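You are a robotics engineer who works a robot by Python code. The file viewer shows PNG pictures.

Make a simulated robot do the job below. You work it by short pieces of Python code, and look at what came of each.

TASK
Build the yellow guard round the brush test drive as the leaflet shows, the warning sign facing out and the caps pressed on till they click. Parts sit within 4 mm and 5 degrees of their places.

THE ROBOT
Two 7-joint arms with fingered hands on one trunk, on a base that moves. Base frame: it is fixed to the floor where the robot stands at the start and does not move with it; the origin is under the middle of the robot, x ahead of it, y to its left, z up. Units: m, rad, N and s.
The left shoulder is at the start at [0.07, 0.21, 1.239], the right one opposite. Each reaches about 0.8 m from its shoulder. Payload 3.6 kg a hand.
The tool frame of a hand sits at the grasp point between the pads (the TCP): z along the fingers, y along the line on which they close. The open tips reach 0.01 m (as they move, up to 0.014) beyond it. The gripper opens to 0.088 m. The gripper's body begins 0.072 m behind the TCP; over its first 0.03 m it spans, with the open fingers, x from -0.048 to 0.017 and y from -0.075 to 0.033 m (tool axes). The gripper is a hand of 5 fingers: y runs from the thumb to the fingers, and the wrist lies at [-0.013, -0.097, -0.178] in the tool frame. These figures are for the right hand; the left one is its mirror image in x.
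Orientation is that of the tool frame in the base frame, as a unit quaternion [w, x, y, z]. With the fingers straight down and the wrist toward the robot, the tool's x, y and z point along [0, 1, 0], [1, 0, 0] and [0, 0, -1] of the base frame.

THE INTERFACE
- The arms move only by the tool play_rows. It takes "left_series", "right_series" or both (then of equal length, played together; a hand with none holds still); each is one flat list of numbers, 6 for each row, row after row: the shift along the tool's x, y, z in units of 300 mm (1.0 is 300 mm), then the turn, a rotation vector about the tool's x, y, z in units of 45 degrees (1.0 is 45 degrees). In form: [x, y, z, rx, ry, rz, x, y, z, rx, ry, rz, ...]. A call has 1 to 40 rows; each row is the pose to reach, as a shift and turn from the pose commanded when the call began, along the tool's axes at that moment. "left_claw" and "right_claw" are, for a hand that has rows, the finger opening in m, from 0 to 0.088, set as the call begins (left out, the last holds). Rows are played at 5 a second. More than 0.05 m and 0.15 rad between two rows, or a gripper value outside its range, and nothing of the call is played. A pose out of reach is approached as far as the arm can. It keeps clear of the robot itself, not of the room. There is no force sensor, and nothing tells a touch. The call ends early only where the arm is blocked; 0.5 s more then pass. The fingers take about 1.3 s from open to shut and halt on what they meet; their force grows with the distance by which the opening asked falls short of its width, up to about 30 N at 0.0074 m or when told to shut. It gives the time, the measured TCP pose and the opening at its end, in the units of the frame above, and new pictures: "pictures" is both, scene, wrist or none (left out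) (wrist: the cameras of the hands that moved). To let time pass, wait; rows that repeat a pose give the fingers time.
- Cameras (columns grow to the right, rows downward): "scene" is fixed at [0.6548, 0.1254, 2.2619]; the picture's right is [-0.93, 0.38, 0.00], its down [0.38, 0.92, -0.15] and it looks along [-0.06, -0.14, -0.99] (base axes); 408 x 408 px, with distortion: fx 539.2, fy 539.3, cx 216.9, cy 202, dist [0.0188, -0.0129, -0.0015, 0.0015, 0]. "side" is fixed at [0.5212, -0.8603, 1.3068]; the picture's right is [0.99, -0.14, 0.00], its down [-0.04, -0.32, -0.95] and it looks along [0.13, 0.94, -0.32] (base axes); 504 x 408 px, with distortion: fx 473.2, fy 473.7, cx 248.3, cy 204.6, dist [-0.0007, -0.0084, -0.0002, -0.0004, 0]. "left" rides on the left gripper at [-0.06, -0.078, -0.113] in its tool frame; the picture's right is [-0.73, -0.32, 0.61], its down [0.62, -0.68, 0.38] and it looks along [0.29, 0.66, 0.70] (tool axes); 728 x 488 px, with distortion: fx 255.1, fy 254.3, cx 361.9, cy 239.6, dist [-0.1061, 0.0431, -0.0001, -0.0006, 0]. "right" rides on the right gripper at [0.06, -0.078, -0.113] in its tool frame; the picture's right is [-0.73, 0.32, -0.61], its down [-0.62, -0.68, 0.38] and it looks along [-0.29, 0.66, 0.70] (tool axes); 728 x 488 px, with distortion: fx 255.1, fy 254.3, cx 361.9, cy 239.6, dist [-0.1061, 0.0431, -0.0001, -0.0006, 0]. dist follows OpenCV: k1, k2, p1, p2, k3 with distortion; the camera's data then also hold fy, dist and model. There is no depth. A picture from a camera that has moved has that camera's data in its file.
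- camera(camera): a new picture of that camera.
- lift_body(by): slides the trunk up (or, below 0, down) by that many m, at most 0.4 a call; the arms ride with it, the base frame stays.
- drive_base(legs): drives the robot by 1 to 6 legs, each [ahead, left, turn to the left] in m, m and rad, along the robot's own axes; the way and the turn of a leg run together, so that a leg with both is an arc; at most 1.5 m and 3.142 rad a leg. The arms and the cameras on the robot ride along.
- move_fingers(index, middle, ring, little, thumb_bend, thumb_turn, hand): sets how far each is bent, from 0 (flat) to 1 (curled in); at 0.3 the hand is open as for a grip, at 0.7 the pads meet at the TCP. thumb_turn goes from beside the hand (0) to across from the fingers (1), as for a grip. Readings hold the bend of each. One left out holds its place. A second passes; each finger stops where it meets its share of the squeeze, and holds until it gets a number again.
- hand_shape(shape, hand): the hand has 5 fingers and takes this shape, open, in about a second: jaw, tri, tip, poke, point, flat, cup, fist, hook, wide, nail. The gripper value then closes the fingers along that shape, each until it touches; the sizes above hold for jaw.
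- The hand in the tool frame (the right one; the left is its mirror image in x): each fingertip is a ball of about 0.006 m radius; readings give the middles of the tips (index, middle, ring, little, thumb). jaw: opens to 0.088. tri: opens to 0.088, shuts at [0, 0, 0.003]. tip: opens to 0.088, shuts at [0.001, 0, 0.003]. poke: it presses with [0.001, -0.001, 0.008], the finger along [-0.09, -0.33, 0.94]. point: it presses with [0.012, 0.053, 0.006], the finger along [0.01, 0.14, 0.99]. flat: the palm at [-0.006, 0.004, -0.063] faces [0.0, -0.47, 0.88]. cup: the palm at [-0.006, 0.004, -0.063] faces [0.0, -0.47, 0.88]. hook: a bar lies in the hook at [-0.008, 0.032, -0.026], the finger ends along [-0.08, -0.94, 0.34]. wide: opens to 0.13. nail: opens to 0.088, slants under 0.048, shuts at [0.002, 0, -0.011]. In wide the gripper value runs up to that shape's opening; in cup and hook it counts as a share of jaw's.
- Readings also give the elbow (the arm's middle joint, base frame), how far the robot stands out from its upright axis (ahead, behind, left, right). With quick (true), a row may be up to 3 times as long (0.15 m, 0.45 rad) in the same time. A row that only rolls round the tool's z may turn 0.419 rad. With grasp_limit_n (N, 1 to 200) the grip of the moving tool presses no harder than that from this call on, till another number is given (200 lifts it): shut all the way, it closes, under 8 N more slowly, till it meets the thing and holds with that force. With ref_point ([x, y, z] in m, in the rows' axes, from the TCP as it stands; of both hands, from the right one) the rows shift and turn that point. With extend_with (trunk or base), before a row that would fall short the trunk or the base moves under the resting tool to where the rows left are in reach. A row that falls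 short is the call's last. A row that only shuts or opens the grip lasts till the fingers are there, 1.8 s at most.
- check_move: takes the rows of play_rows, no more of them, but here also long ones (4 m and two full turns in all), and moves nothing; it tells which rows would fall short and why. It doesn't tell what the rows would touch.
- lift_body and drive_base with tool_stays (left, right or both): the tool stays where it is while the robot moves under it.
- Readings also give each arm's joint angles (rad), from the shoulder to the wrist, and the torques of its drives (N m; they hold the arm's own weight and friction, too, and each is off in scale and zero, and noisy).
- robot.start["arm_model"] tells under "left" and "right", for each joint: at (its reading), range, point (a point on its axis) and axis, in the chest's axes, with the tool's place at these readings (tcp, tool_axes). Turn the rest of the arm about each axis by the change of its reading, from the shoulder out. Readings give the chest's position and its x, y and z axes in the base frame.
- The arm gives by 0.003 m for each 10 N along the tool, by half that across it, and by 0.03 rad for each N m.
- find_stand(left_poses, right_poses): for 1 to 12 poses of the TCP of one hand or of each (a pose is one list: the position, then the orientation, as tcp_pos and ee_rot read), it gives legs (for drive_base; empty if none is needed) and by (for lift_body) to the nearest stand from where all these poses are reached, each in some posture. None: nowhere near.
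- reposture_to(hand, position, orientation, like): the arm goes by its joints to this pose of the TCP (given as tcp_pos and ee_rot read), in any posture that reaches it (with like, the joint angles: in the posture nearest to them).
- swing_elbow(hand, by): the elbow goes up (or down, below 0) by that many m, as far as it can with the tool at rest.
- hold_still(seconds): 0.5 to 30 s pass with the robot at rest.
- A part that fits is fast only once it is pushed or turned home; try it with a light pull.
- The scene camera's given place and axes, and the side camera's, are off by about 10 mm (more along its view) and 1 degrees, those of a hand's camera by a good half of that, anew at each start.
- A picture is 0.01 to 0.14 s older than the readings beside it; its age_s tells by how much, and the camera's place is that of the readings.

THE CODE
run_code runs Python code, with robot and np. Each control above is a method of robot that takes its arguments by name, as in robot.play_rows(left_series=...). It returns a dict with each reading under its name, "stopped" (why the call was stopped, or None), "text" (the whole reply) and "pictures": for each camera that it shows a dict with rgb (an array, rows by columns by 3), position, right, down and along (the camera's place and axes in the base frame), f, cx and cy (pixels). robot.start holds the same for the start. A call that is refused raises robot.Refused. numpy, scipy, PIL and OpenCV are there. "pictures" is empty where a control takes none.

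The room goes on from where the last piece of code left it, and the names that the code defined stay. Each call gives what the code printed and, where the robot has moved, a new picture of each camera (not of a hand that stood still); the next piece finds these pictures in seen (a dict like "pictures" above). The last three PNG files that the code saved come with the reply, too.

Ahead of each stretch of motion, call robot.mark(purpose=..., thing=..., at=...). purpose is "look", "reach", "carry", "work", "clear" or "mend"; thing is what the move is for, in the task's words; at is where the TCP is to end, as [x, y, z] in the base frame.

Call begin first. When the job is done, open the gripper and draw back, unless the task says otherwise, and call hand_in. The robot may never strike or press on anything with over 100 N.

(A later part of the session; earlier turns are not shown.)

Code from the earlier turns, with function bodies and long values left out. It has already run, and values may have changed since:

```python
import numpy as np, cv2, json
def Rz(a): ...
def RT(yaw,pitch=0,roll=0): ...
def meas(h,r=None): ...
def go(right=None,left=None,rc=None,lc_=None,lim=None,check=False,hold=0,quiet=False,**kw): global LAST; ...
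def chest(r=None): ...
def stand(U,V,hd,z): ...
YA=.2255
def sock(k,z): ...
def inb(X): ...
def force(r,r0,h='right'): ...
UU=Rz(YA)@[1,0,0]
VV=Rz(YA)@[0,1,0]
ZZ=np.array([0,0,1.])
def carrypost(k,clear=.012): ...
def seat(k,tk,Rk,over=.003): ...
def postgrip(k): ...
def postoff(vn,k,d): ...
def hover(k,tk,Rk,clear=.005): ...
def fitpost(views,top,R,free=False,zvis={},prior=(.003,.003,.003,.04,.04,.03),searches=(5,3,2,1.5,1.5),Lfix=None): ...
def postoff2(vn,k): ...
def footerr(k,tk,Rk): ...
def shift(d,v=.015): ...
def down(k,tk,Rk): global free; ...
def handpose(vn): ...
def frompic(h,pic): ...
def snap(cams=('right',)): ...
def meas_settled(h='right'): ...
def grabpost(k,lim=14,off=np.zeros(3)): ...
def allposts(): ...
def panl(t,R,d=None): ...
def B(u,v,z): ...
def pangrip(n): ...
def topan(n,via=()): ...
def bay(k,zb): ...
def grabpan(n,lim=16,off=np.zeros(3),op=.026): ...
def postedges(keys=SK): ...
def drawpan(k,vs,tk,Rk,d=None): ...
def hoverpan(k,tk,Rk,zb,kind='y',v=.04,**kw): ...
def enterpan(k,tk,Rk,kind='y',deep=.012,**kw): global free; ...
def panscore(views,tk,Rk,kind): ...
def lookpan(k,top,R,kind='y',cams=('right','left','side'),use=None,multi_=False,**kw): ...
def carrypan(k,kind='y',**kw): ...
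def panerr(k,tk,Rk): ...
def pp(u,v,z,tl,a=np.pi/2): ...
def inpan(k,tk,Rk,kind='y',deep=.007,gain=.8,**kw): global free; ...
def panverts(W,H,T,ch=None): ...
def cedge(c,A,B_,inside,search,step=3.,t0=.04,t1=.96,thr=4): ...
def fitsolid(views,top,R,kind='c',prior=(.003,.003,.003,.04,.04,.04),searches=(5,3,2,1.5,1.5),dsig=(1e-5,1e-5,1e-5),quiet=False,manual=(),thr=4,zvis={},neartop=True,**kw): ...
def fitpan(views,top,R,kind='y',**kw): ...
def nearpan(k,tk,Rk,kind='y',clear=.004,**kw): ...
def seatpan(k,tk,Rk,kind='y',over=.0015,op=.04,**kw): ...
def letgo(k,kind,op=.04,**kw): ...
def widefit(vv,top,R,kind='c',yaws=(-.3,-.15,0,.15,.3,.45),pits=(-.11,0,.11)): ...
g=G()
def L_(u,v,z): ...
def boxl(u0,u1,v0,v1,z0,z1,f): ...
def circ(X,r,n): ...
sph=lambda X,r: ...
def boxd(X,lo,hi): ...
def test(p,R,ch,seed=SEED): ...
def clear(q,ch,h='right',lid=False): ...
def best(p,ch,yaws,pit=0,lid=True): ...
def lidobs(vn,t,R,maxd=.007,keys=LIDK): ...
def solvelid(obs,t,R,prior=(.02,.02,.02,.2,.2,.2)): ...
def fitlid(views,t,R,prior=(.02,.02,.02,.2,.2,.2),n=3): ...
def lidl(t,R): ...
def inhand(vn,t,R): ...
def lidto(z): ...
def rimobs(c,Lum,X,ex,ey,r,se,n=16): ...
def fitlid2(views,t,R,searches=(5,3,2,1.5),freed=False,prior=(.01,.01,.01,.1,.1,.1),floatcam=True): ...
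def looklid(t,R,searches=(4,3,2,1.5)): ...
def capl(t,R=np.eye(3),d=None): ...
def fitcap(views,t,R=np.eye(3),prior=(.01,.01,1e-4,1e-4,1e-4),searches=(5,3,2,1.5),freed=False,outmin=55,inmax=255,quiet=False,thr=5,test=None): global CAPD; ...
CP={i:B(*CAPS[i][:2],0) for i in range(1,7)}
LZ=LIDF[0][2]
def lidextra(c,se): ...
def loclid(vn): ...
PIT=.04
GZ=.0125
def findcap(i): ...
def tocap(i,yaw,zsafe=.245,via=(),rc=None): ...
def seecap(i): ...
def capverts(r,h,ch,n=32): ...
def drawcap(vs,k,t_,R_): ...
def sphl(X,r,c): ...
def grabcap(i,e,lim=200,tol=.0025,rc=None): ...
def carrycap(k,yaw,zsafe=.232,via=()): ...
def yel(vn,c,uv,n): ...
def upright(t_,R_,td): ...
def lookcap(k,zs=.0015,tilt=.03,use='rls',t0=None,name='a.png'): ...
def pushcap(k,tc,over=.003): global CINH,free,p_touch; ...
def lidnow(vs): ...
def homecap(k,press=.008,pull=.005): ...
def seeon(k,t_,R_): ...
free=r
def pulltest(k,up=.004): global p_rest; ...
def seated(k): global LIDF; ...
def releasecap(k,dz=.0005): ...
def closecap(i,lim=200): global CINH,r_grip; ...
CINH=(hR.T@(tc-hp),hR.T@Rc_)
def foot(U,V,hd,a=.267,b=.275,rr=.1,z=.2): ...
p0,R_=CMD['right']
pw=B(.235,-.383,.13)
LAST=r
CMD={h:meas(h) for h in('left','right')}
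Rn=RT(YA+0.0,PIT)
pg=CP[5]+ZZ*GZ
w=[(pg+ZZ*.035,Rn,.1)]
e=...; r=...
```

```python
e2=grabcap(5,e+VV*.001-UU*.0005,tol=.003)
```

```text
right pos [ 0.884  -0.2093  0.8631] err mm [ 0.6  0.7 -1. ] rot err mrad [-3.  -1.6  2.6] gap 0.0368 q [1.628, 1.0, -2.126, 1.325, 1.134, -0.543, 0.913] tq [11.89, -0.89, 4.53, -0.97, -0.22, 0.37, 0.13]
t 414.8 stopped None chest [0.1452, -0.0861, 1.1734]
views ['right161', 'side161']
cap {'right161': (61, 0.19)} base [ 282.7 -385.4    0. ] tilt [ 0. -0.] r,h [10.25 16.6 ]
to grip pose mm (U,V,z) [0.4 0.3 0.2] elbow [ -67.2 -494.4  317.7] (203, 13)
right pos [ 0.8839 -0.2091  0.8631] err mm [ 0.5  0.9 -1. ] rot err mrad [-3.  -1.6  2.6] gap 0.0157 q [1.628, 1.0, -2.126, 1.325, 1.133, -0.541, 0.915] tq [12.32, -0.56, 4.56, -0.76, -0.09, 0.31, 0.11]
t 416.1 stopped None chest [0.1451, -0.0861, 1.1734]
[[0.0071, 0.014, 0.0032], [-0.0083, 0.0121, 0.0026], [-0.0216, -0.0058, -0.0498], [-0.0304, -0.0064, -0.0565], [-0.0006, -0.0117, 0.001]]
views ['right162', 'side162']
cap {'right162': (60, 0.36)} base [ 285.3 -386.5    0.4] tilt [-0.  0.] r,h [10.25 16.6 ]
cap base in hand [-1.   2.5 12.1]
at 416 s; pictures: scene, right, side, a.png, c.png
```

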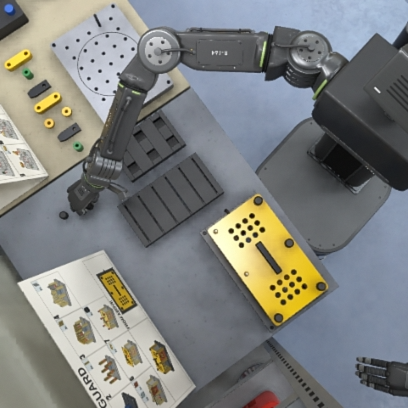

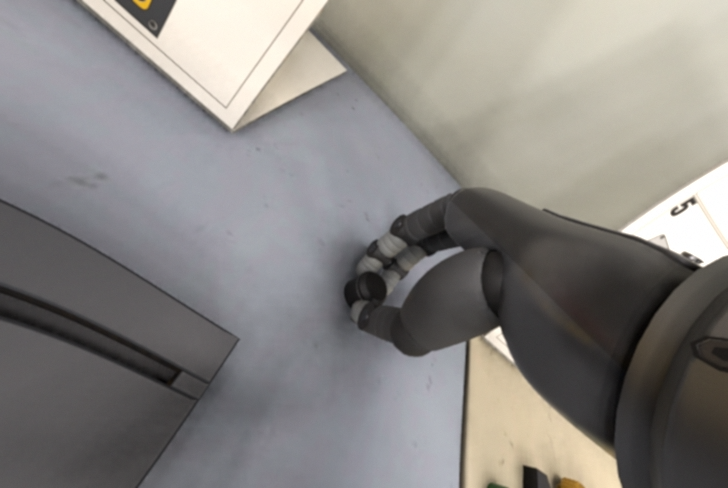

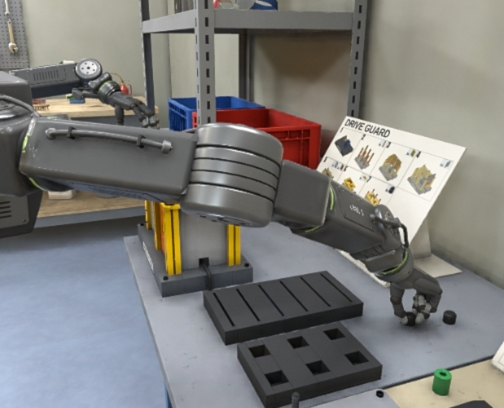

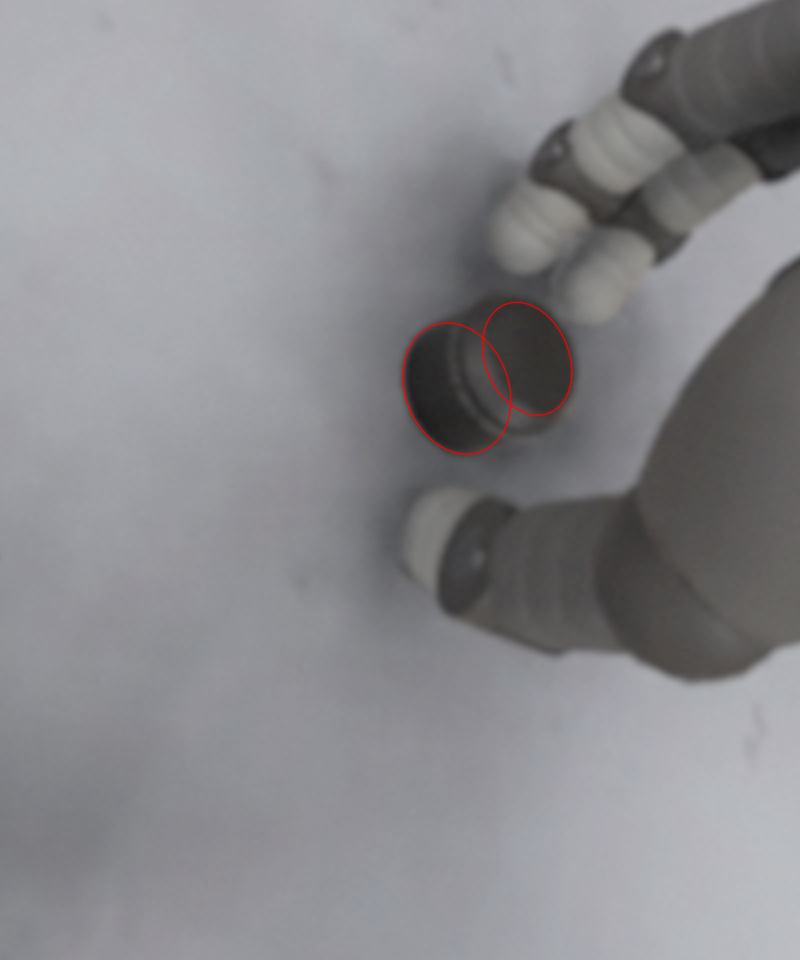

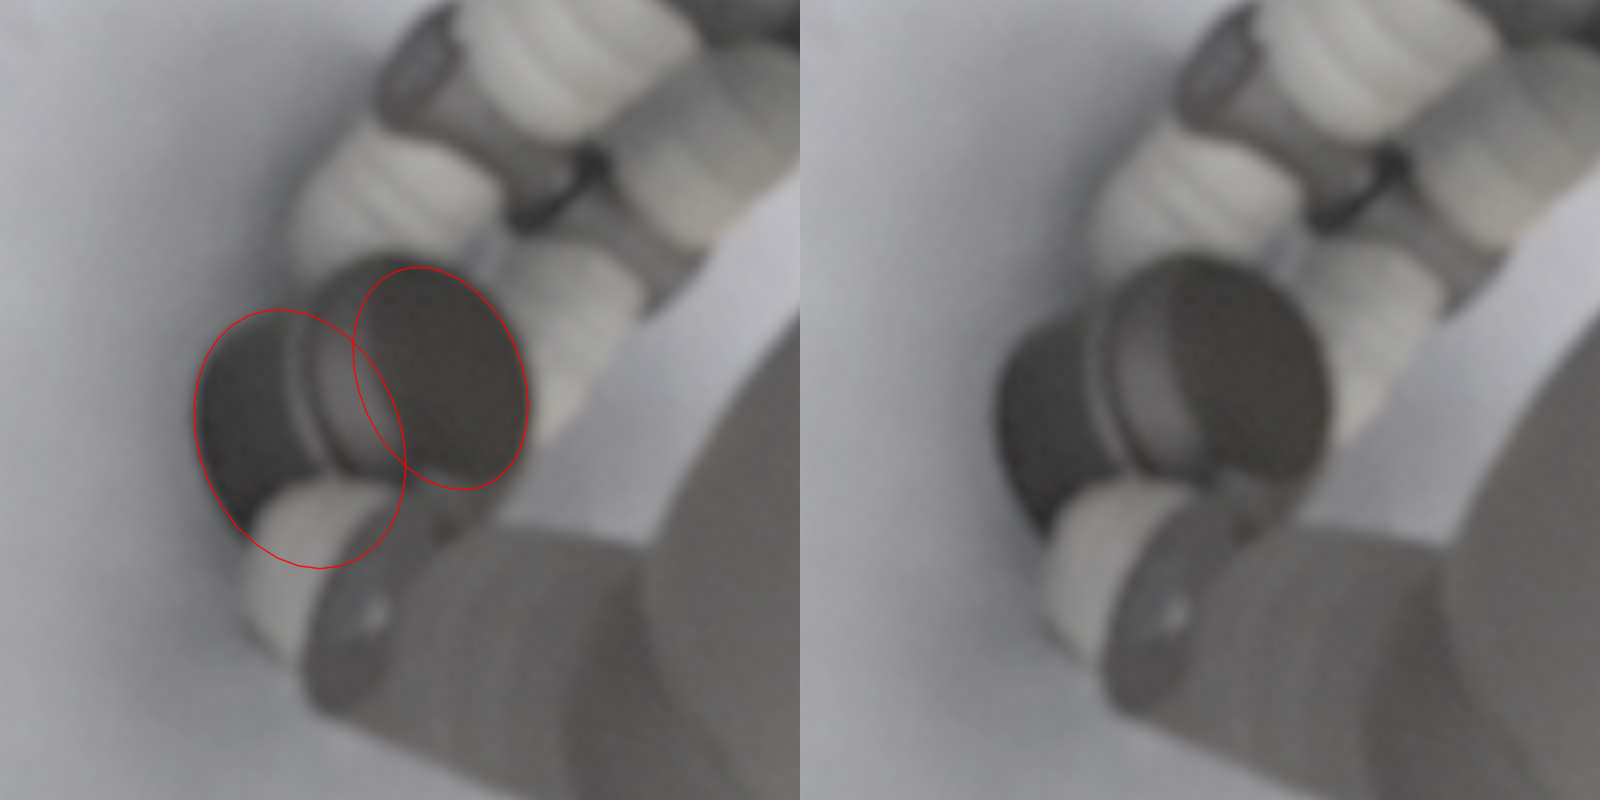

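```python
CINH=(np.array([-.002,-.001,.011]),CINH[1])
out=carrycap('fm',1.1,zsafe=.236)
if out: tc,Rc_,vs=out
print(clear(LAST['right_joint angles'],chest(),lid=True),inb(LAST['right_elbow']))
```

```text
27 rows every row is in reach
right fingertips at the last pose, as now bent (base frame): [[0.577, 0.133, 1.015], [0.591, 0.128, 1.016], [0.598, 0.105, 1.068], [0.607, 0.102, 1.073], [0.577, 0.107, 1.016]]
right pos [0.5792 0.1196 1.0481] err mm [0.4 2.  0.6] rot err mrad [-2.8  7.4 -3.3] gap 0.0145 q [1.974, 0.583, -1.876, 1.967, 1.487, -0.77, 0.6] tq [12.12, -0.21, 4.99, -1.33, -0.05, 0.37, 0.09]
t 422.2 stopped None chest [0.1443, -0.086, 1.1706]
[[0.0082, 0.0127, 0.0036], [-0.0086, 0.011, 0.002], [-0.0205, -0.0041, -0.0553], [-0.0303, -0.0041, -0.0582], [-0.0002, -0.0131, 0.0022]]
views ['right163', 'left163', 'side163']
right163 edges 0 other 316 med px 0.13 corr [-1.6 -2.4  1.   1.2  2.   1.5]
left163 edges 0 other 236 med px 0.11 corr [ 0.   0.8 -0.4  0.7  0.2  1.8]
cap {'right163': (14, 0.04), 'left163': (5, 0.07)} base [ 56.8   4.4 184. ] tilt [7. 9.] r,h [10.25 16.6 ]
cap base - stud foot mm [-3.2  4.4 16.7] axis [ 0.01 -0.    1.  ] in hand [-0.2 -0.2 10.2] hand height over lid 26.9
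(53, 15) [ -24.2 -385.   417.4]
at 422 s; pictures: scene, right, side, a.png
```

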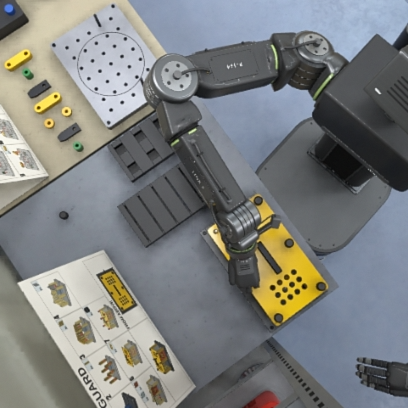

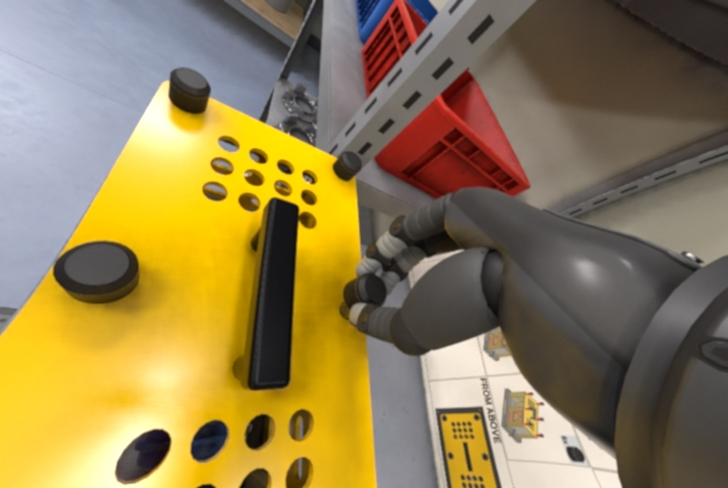

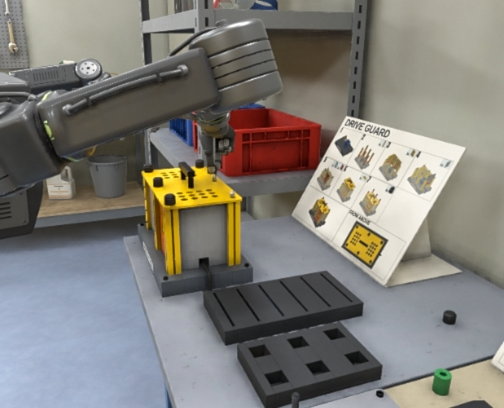

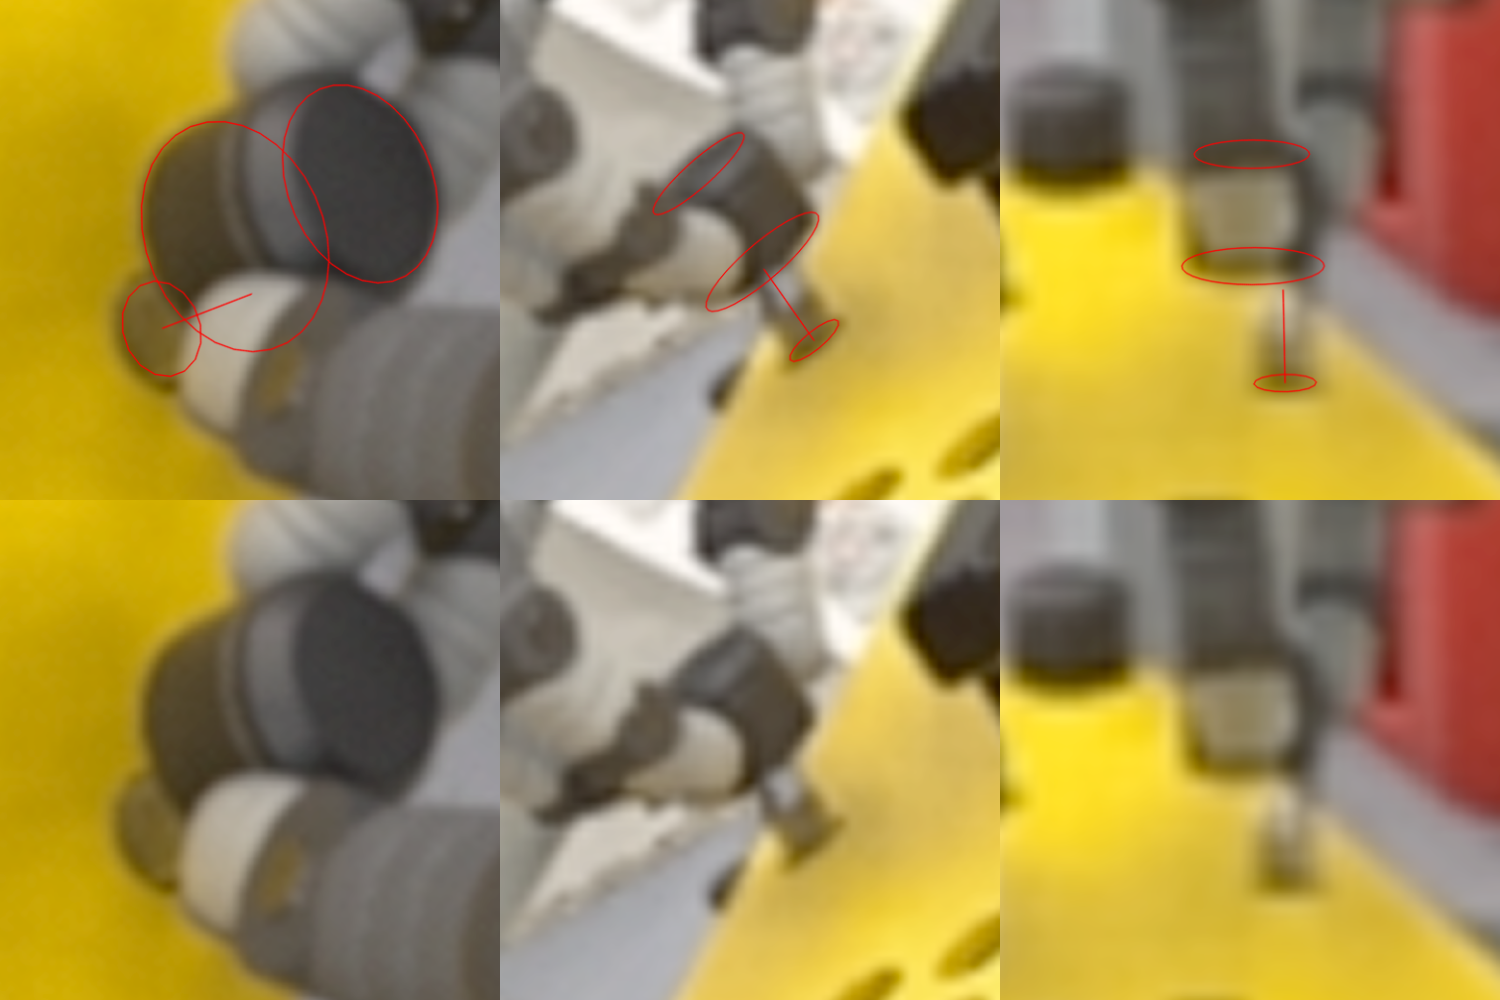

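```python
def look2(k,tc=None):
    tc,Rc_,vs=lookcap(k)
    t2,R2=fitcap(vs,tc,Rc_,prior=(.002,.002,.002,.08,.08),searches=(3,2,1.5),outmin=75)
    print('full fit',np.round(Rz(-YA)@(t2-sock(k,LZ))*1e3,1),np.round(Rz(-YA)@R2[:,2],2)); return tc,Rc_,t2,R2,vs
t2,R2=fitcap(vs,tc,Rc_,prior=(.002,.002,.002,.08,.08),searches=(3,2,1.5),outmin=75)
print(np.round(Rz(-YA)@(t2-sock('fm',LZ))*1e3,1),np.round(Rz(-YA)@R2[:,2],2))
tc=(tc+t2)/2; hp,hR=handpose(vs[0]); CINH=(hR.T@(tc-hp),hR.T@R2)
e=tc-sock('fm',LZ)
r=shift(-e*[1,1,0],.02); print(r['right_fingertips'])
tc,Rc_,t2,R2,vs=look2('fm')
```

```text
cap {'right163': (66, 0.13), 'left163': (26, 0.19), 'side163': (19, 0.12)} base [ 56.7   4.3 184.6] tilt [-19. -26.] r,h [10.25 16.6 ]
[-3.3  4.3 17.3] [-0.03  0.    1.  ]
right pos [0.584  0.1143 1.048 ] err mm [1.1 0.2 0.5] rot err mrad [-2.8  7.4 -3.3] gap 0.0145 q [1.974, 0.597, -1.874, 1.965, 1.497, -0.77, 0.579] tq [11.74, -0.28, 5.02, -1.33, -0.04, 0.37, 0.09]
t 422.9 stopped None chest [0.1444, -0.0862, 1.1706]
[[0.0082, 0.0127, 0.0036], [-0.0086, 0.011, 0.002], [-0.0205, -0.0041, -0.0553], [-0.0303, -0.0041, -0.0582], [-0.0002, -0.0131, 0.0022]]
views ['right164', 'left164', 'side164']
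right164 edges 0 other 330 med px 0.17 corr [-1.8 -2.8  0.9 -1.2  1.  -0. ]
left164 edges 0 other 235 med px 0.11 corr [ 0.2  0.7 -0.3  0.5  0.   1.6]
cap {'right164': (13, 0.06), 'left164': (2, 0.06)} base [ 60.1  -0.2 185.1] tilt [-20. -26.] r,h [10.25 16.6 ]
cap base - stud foot mm [ 0.1 -0.2 17.8] axis [-0.03  0.    1.  ] in hand [-0.2 -0.2  9.8] hand height over lid 27.6
cap {'right164': (67, 0.17), 'left164': (27, 0.11), 'side164': (18, 0.23)} base [ 60.1  -0.  185.4] tilt [-13. -61.] r,h [10.25 16.6 ]
full fit [ 0.1 -0.  18.1] [-0.06 -0.02  1.  ]
at 423 s; pictures: scene, right, side, a.png
```

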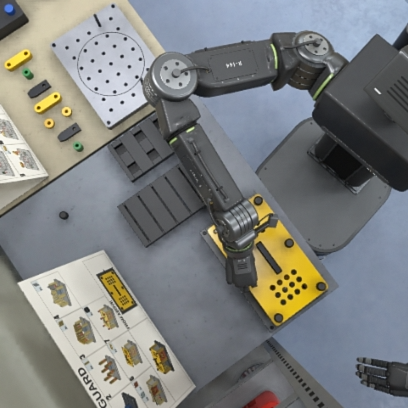

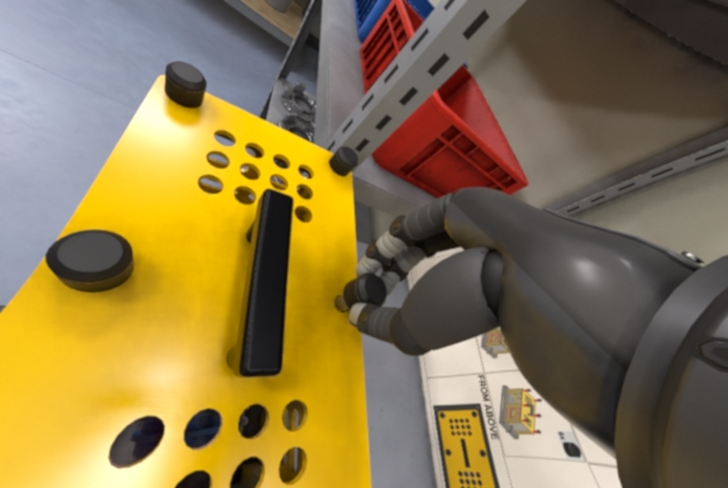

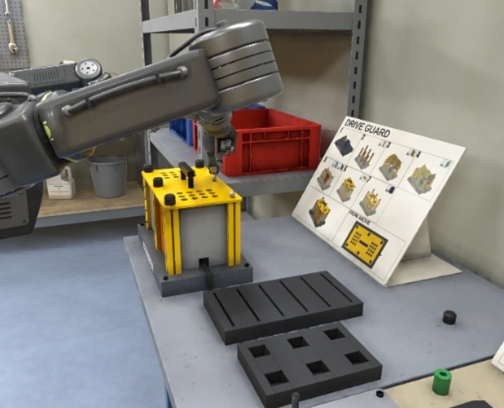

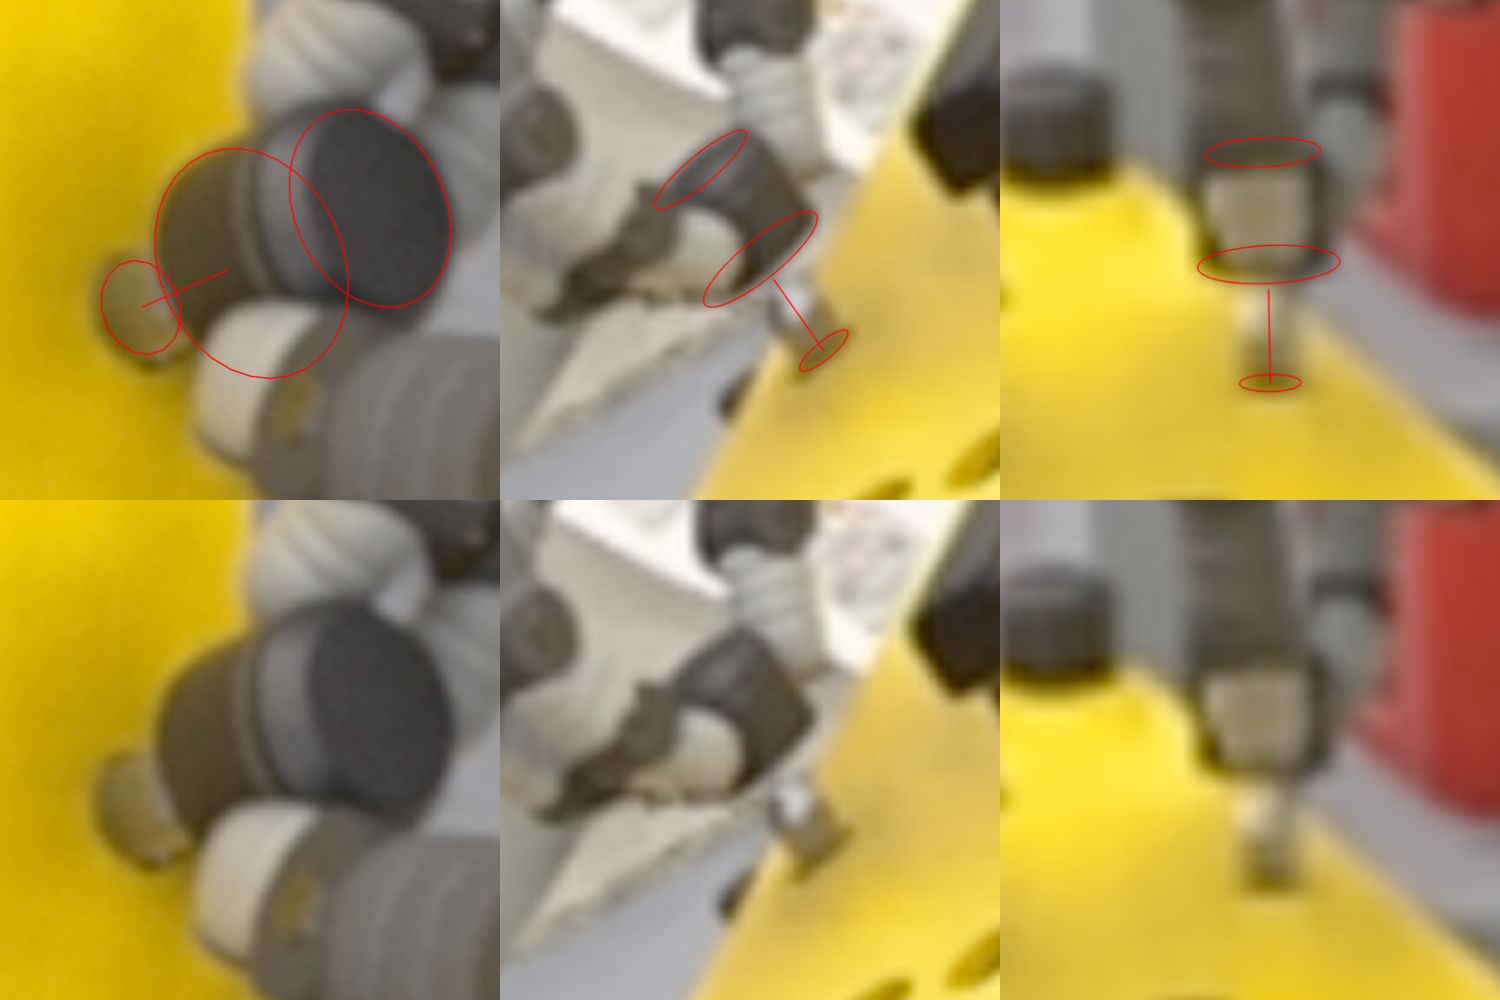

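```python
tc=(tc+t2)/2; hp,hR=handpose(vs[0]); CINH=(hR.T@(tc-hp),hR.T@Rc_)
tc,Rc_,vs=pushcap('fm',tc,over=.007)
t2,R2=fitcap(vs,tc,Rc_,prior=(.002,.002,.002,.08,.08),searches=(3,2,1.5),outmin=75)
print(np.round(Rz(-YA)@(t2-sock('fm',LZ))*1e3,1),np.round(Rz(-YA)@R2[:,2],2))
```

```text
right pos [0.5851 0.1147 1.0281] err mm [2.3 0.5 5.6] rot err mrad [ 4.6  2.4 -3.3] gap 0.0142 q [1.932, 0.597, -1.894, 1.97, 1.426, -0.742, 0.609] tq [6.62, -1.14, 1.01, 0.62, 0.47, -0.59, 0.1]
t 425.2 stopped None chest [0.144, -0.0863, 1.1707]
[[0.0082, 0.0127, 0.0036], [-0.007, 0.0109, 0.0021], [-0.0205, -0.0041, -0.0553], [-0.0303, -0.0041, -0.0582], [0.0002, -0.0124, 0.0025]] force [ -1.8  -0.2 -10.7]
views ['right165', 'left165', 'side165']
right165 edges 0 other 238 med px 0.14 corr [-2.8 -2.5  1.3  0.7 -1.3 -1.1]
left165 edges 0 other 229 med px 0.12 corr [ 0.3  0.6 -0.1  0.8  0.2  1.4]
cap {'right165': (25, 0.05), 'left165': (10, 0.1), 'side165': (6, 0.09)} base [ 60.6   0.2 167.7] tilt [ -7. -30.] r,h [10.25 16.6 ]
cap base - stud foot mm [0.6 0.2 0.4] axis [-0.03 -0.01  1.  ] in hand [0.5 0.4 8.7] hand height over lid 9.1
cap {'right165': (68, 0.15), 'left165': (26, 0.13), 'side165': (17, 0.11)} base [ 60.6   0.3 168.1] tilt [-12. -85.] r,h [10.25 16.6 ]
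[0.6 0.3 0.8] [-0.07 -0.03  1.  ]
at 425 s; pictures: scene, right, side, a.png
```

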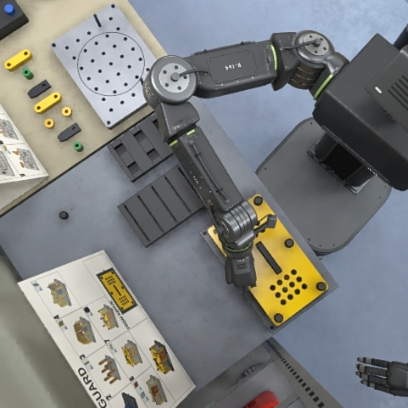

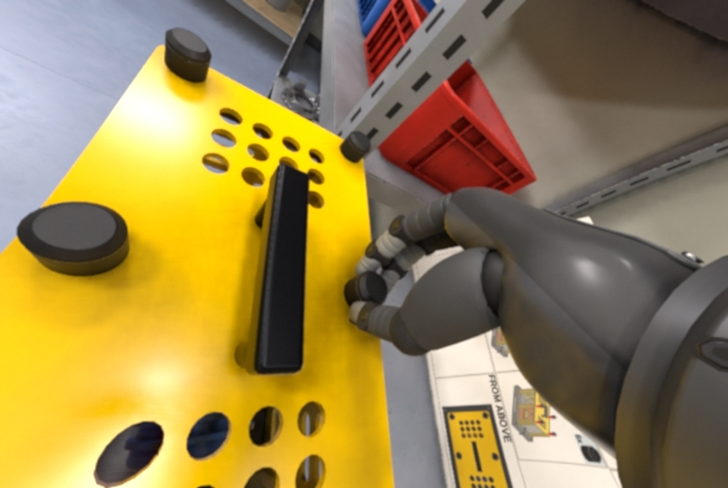

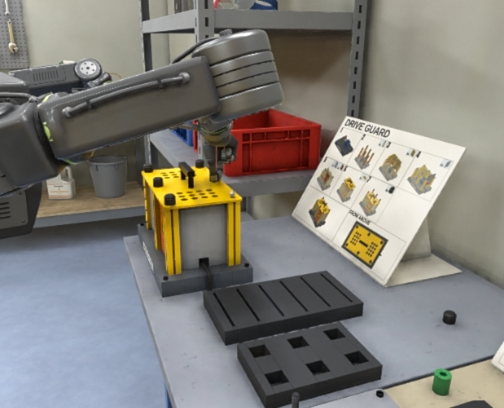

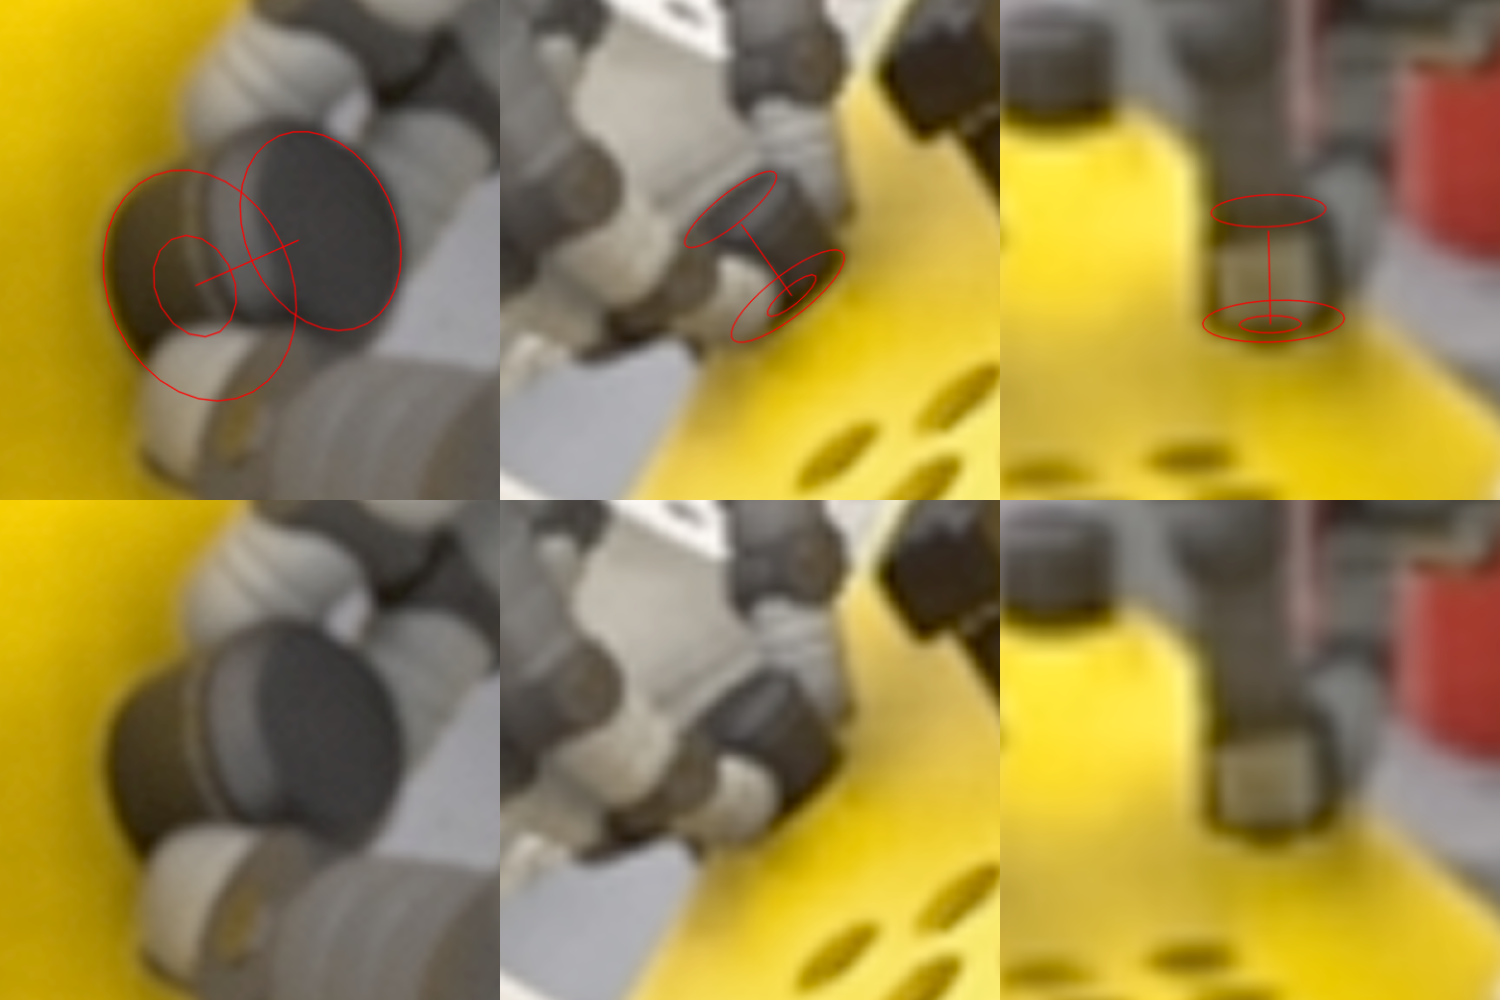

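```python
hp,hR=handpose(vs[0]); CINH=(hR.T@(tc-hp),hR.T@Rc_)
tc,Rc_,vs=pulltest('fm',up=.004)
```

```text
right pos [0.5836 0.1149 1.0308] err mm [ 0.8  0.7 -1.3] rot err mrad [-0.8  7.1 -1.3] gap 0.0135 q [1.939, 0.597, -1.887, 1.974, 1.438, -0.754, 0.606] tq [13.64, -0.36, 5.7, -1.1, -0.3, 0.53, 0.15]
t 426.7 stopped None chest [0.1444, -0.0854, 1.1704]
[[0.007, 0.0141, 0.0031], [-0.0066, 0.0115, 0.0029], [-0.0205, -0.0041, -0.0553], [-0.0303, -0.0041, -0.0582], [-0.0002, -0.0125, 0.0017]] force [-0.2 -0.5  2.9]
views ['right166', 'left166', 'side166']
right166 edges 0 other 254 med px 0.14 corr [-2.2 -3.   1.   1.3 -1.9  0.3]
left166 edges 0 other 232 med px 0.11 corr [ 0.1  0.9 -0.2  0.7  0.1  1.3]
cap {'right166': (29, 0.06), 'left166': (11, 0.03), 'side166': (9, 0.08)} base [ 60.3  -0.3 167.9] tilt [ -8. -20.] r,h [10.25 16.6 ]
cap base - stud foot mm [ 0.3 -0.3  0.6] axis [-0.02 -0.    1.  ] in hand [ 0.1 -0.3 10.1] hand height over lid 10.7
lid {'left166': (240, 0.11), 'side166': (115, 0.15)} cam [ 0. -0. -0. -0. -0.  0.] dims [  5.75   6.55  75.   135.  ]
 centre [  0.3  -0.5 167.3] tilt (U,V,z) mrad [ 1.9 -0.9  6.3] holes-studs mm {'nr': (1.0, -0.8, 3.8), 'nl': (-0.5, -0.9, 4.2), 'fr': (1.1, -0.0, 3.9), 'fl': (-0.5, -0.1, 4.3)}
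at 427 s; pictures: scene, side, a.png
```

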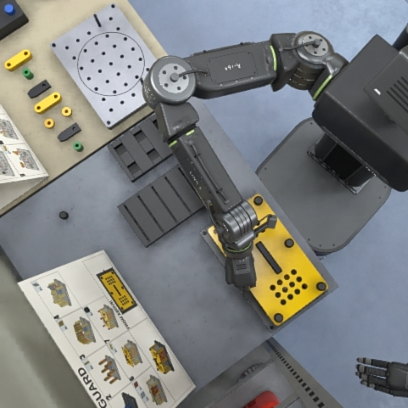

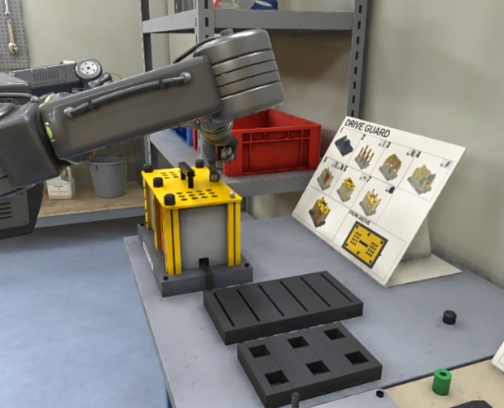

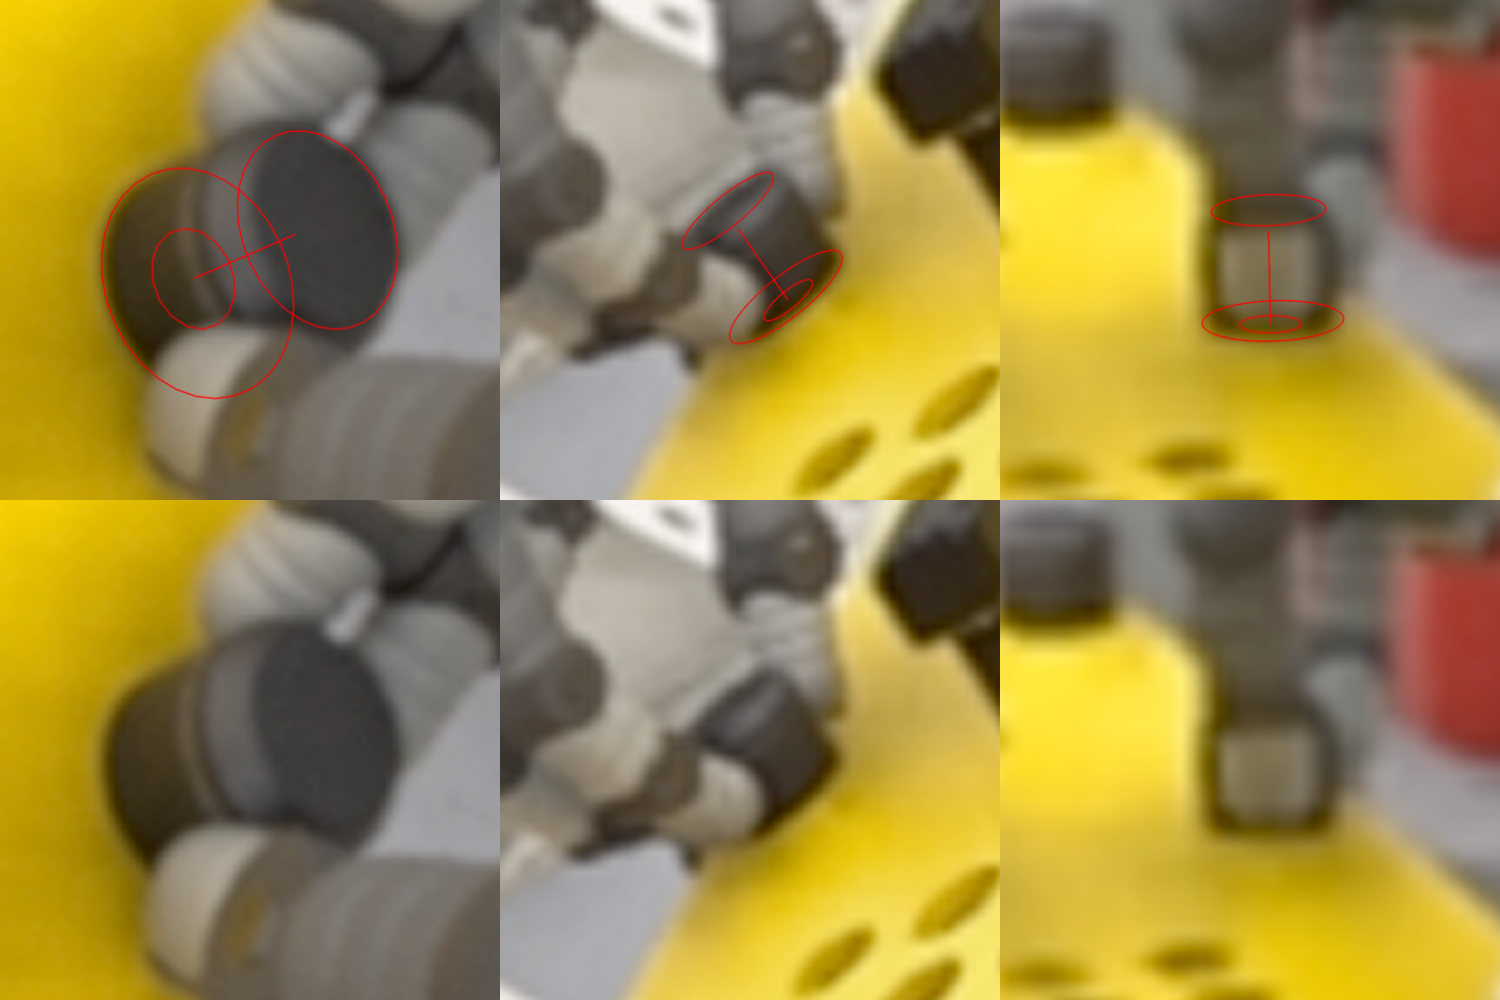

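```python
r=shift(ZZ*.003,.016); print(r['right_fingertips'],'force',force(r,free))
tc,Rc_,vs=lookcap('fm',zs=.002); lidnow(vs)
```

```text
right pos [0.5841 0.1148 1.0324] err mm [ 1.3  0.6 -2.7] rot err mrad [-0.8  7.1 -1.3] gap 0.0132 q [1.946, 0.595, -1.899, 1.976, 1.442, -0.745, 0.609] tq [15.02, -0.26, 6.36, -1.89, -0.32, 0.78, 0.12]
t 427.6 stopped None chest [0.1456, -0.0846, 1.1746]
[[0.007, 0.0141, 0.0031], [-0.0066, 0.0115, 0.0029], [-0.0205, -0.0041, -0.0553], [-0.0303, -0.0041, -0.0582], [-0.0002, -0.0125, 0.0017]] force [ 0.4 -0.3  5.2]
views ['right167', 'left167', 'side167']
right167 edges 0 other 286 med px 0.19 corr [-1.2 -1.6  2.4 -0.9 -9.5  7.1]
left167 edges 0 other 236 med px 0.18 corr [-0.5  0.7  1.3 -2.9  6.8 -1.8]
cap {'right167': (28, 0.05), 'left167': (12, 0.07), 'side167': (8, 0.89)} base [ 60.   -0.5 168.4] tilt [-7. -7.] r,h [10.25 16.6 ]
cap base - stud foot mm [ 0.  -0.5  1.1] axis [-0.01  0.    1.  ] in hand [ 0.5 -0.6  9.8] hand height over lid 10.9
lid {'left167': (250, 0.12), 'side167': (116, 0.17)} cam [ 0.  0.  0.  0. -0. -0.] dims [  5.75   6.55  75.   135.  ]
 centre [  0.2  -0.9 168.7] tilt (U,V,z) mrad [  1.1 -21.2   6. ] holes-studs mm {'nr': (0.9, -1.2, 4.0), 'nl': (-0.6, -1.3, 4.2), 'fr': (0.9, -0.5, 6.5), 'fl': (-0.6, -0.5, 6.8)}
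at 428 s; pictures: scene, side, a.png
```

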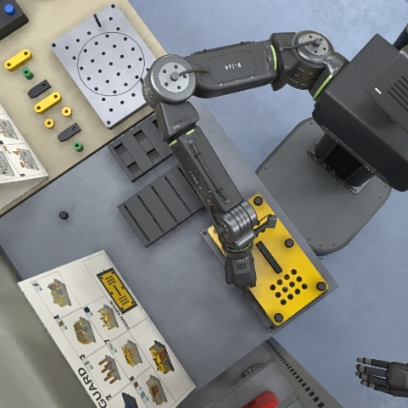

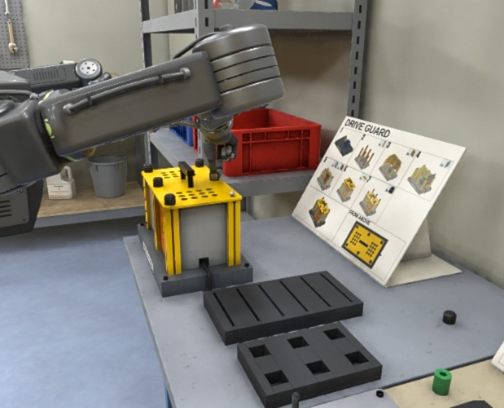

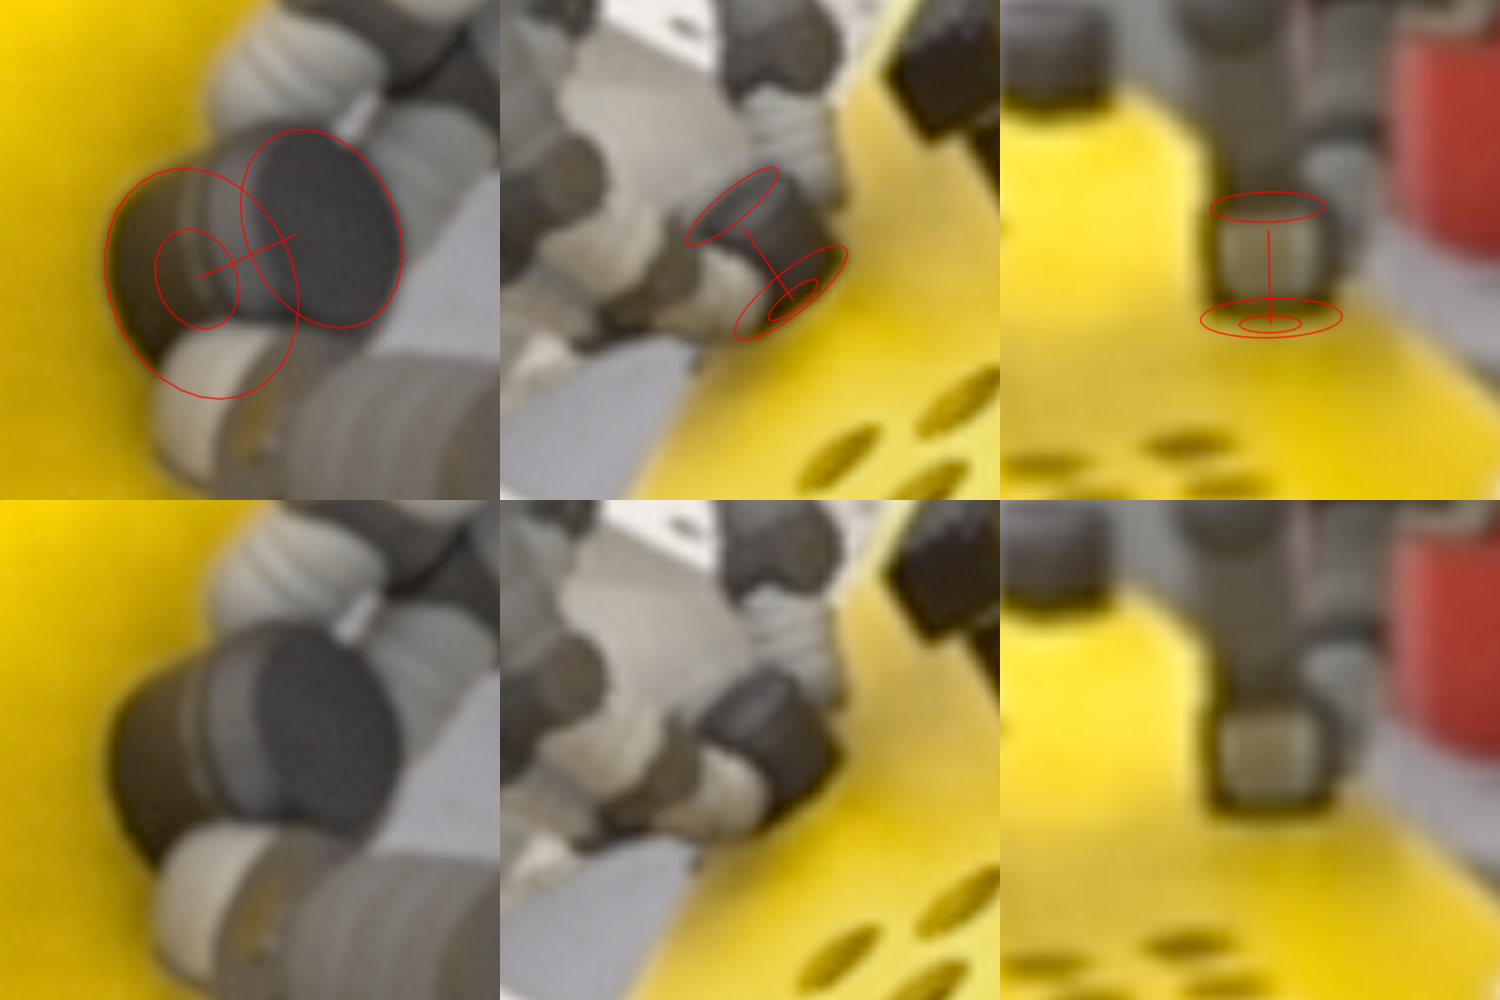

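```python
vs=releasecap('fm',dz=-.002)
for n in (145,146,147,148,149,153):
    try:
        print(n); lidnow([f'right{n}',f'left{n}',f'side{n}'])
    except Exception as ex: print(n,repr(ex))
```

```text
right pos [0.5856 0.1147 1.0304] err mm [2.8 0.5 4.3] rot err mrad [ 0.7  2.9 -1.4] gap 0.0144 q [1.934, 0.592, -1.901, 1.97, 1.424, -0.738, 0.614] tq [10.08, -0.93, 3.27, -0.43, 0.24, -0.06, 0.07]
t 429.0 stopped None chest [0.1444, -0.0852, 1.1735]
force [-1.2 -0.6 -4. ]
right pos [0.5854 0.1148 1.0301] err mm [2.6 0.6 4. ] rot err mrad [-3.1  5.4 -3.3] gap 0.0393 q [1.936, 0.59, -1.901, 1.969, 1.431, -0.742, 0.611] tq [10.47, -1.06, 3.42, -0.62, 0.13, -0.05, 0.04]
t 430.9 stopped None chest [0.1445, -0.085, 1.1734]
views ['right168', 'left168', 'side168', 'scene168']
left168 edges 0 other 44 med px 0.16 corr [ 0.1  0.1 -0.3  0.3  0.4  0.4]
lid {'left168': (237, 0.13), 'side168': (114, 0.16), 'scene168': (308, 0.19)} cam [-0.  0.  0. -0.  0. -0.] dims [  5.75   6.55  75.   135.  ]
 centre [  0.6  -0.5 167.4] tilt (U,V,z) mrad [1.9 0.1 7. ] holes-studs mm {'nr': (1.4, -0.9, 3.8), 'nl': (-0.3, -1.0, 4.3), 'fr': (1.5, -0.1, 3.8), 'fl': (-0.3, -0.1, 4.3)}
right168 edges 0 other 268 med px 0.19 corr [-1.2 -2.7  1.3  1.3 -0.9 -0.9]
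cap {'right168': (48, 0.11), 'left168': (17, 0.07), 'side168': (4, 0.68)} base [ 60.4  -0.2 168.4] tilt [ -7. -10.] r,h [10.25 16.6 ]
cap base - stud foot mm [ 0.4 -0.2  1.1]
145
lid {'left145': (177, 0.13), 'side145': (117, 0.22)} cam [ 0.  0. -0. -0. -0. -0.] dims [  5.75   6.55  75.   135.  ]
 centre [ -0.    0.1 167.1] tilt (U,V,z) mrad [ 2.4 -4.3  8.7] holes-studs mm {'nr': (1.0, -0.4, 3.2), 'nl': (-1.1, -0.4, 3.8), 'fr': (1.1, 0.7, 3.7), 'fl': (-1.1, 0.6, 4.3)}
146
lid {'left146': (142, 0.15), 'side146': (113, 0.2)} cam [-0. -0. -0. -0. -0.  0.] dims [  5.75   6.55  75.   135.  ]
 centre [  0.5  -0.1 167.3] tilt (U,V,z) mrad [ 2.4 -4.9  5.4] holes-studs mm {'nr': (1.1, -0.4, 3.4), 'nl': (-0.2, -0.5, 4.0), 'fr': (1.2, 0.3, 4.0), 'fl': (-0.2, 0.2, 4.6)}
147
lid {'left147': (145, 0.15), 'side147': (114, 0.22)} cam [-0. -0. -0.  0. -0.  0.] dims [  5.75   6.55  75.   135.  ]
 centre [  0.2   0.2 167. ] tilt (U,V,z) mrad [ 4.4 -5.2  7.1] holes-studs mm {'nr': (1.1, -0.2, 2.9), 'nl': (-0.7, -0.2, 3.9), 'fr': (1.1, 0.7, 3.5), 'fl': (-0.6, 0.6, 4.5)}
148
lid {'left148': (128, 0.14), 'side148': (110, 0.27)} cam [ 0.  0.  0. -0.  0.  0.] dims [  5.75   6.55  75.   135.  ]
 centre [  0.4  -0.  166.9] tilt (U,V,z) mrad [ 2.6 -5.   8.7] holes-studs mm {'nr': (1.5, -0.5, 2.9), 'nl': (-0.6, -0.6, 3.6), 'fr': (1.5, 0.5, 3.5), 'fl': (-0.6, 0.5, 4.2)}
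149
149 KeyError('left149')
153
lid {'left153': (253, 0.12), 'side153': (115, 0.21)} cam [-0.  0.  0. -0.  0.  0.] dims [  5.75   6.55  75.   135.  ]
 centre [  0.6  -0.7 167.5] tilt (U,V,z) mrad [ 1.5 -2.8  5. ] holes-studs mm {'nr': (1.2, -1.0, 3.8), 'nl': (0.0, -1.0, 4.2), 'fr': (1.3, -0.4, 4.2), 'fl': (0.0, -0.4, 4.5)}
at 431 s; pictures: scene, right, side, a.png
```

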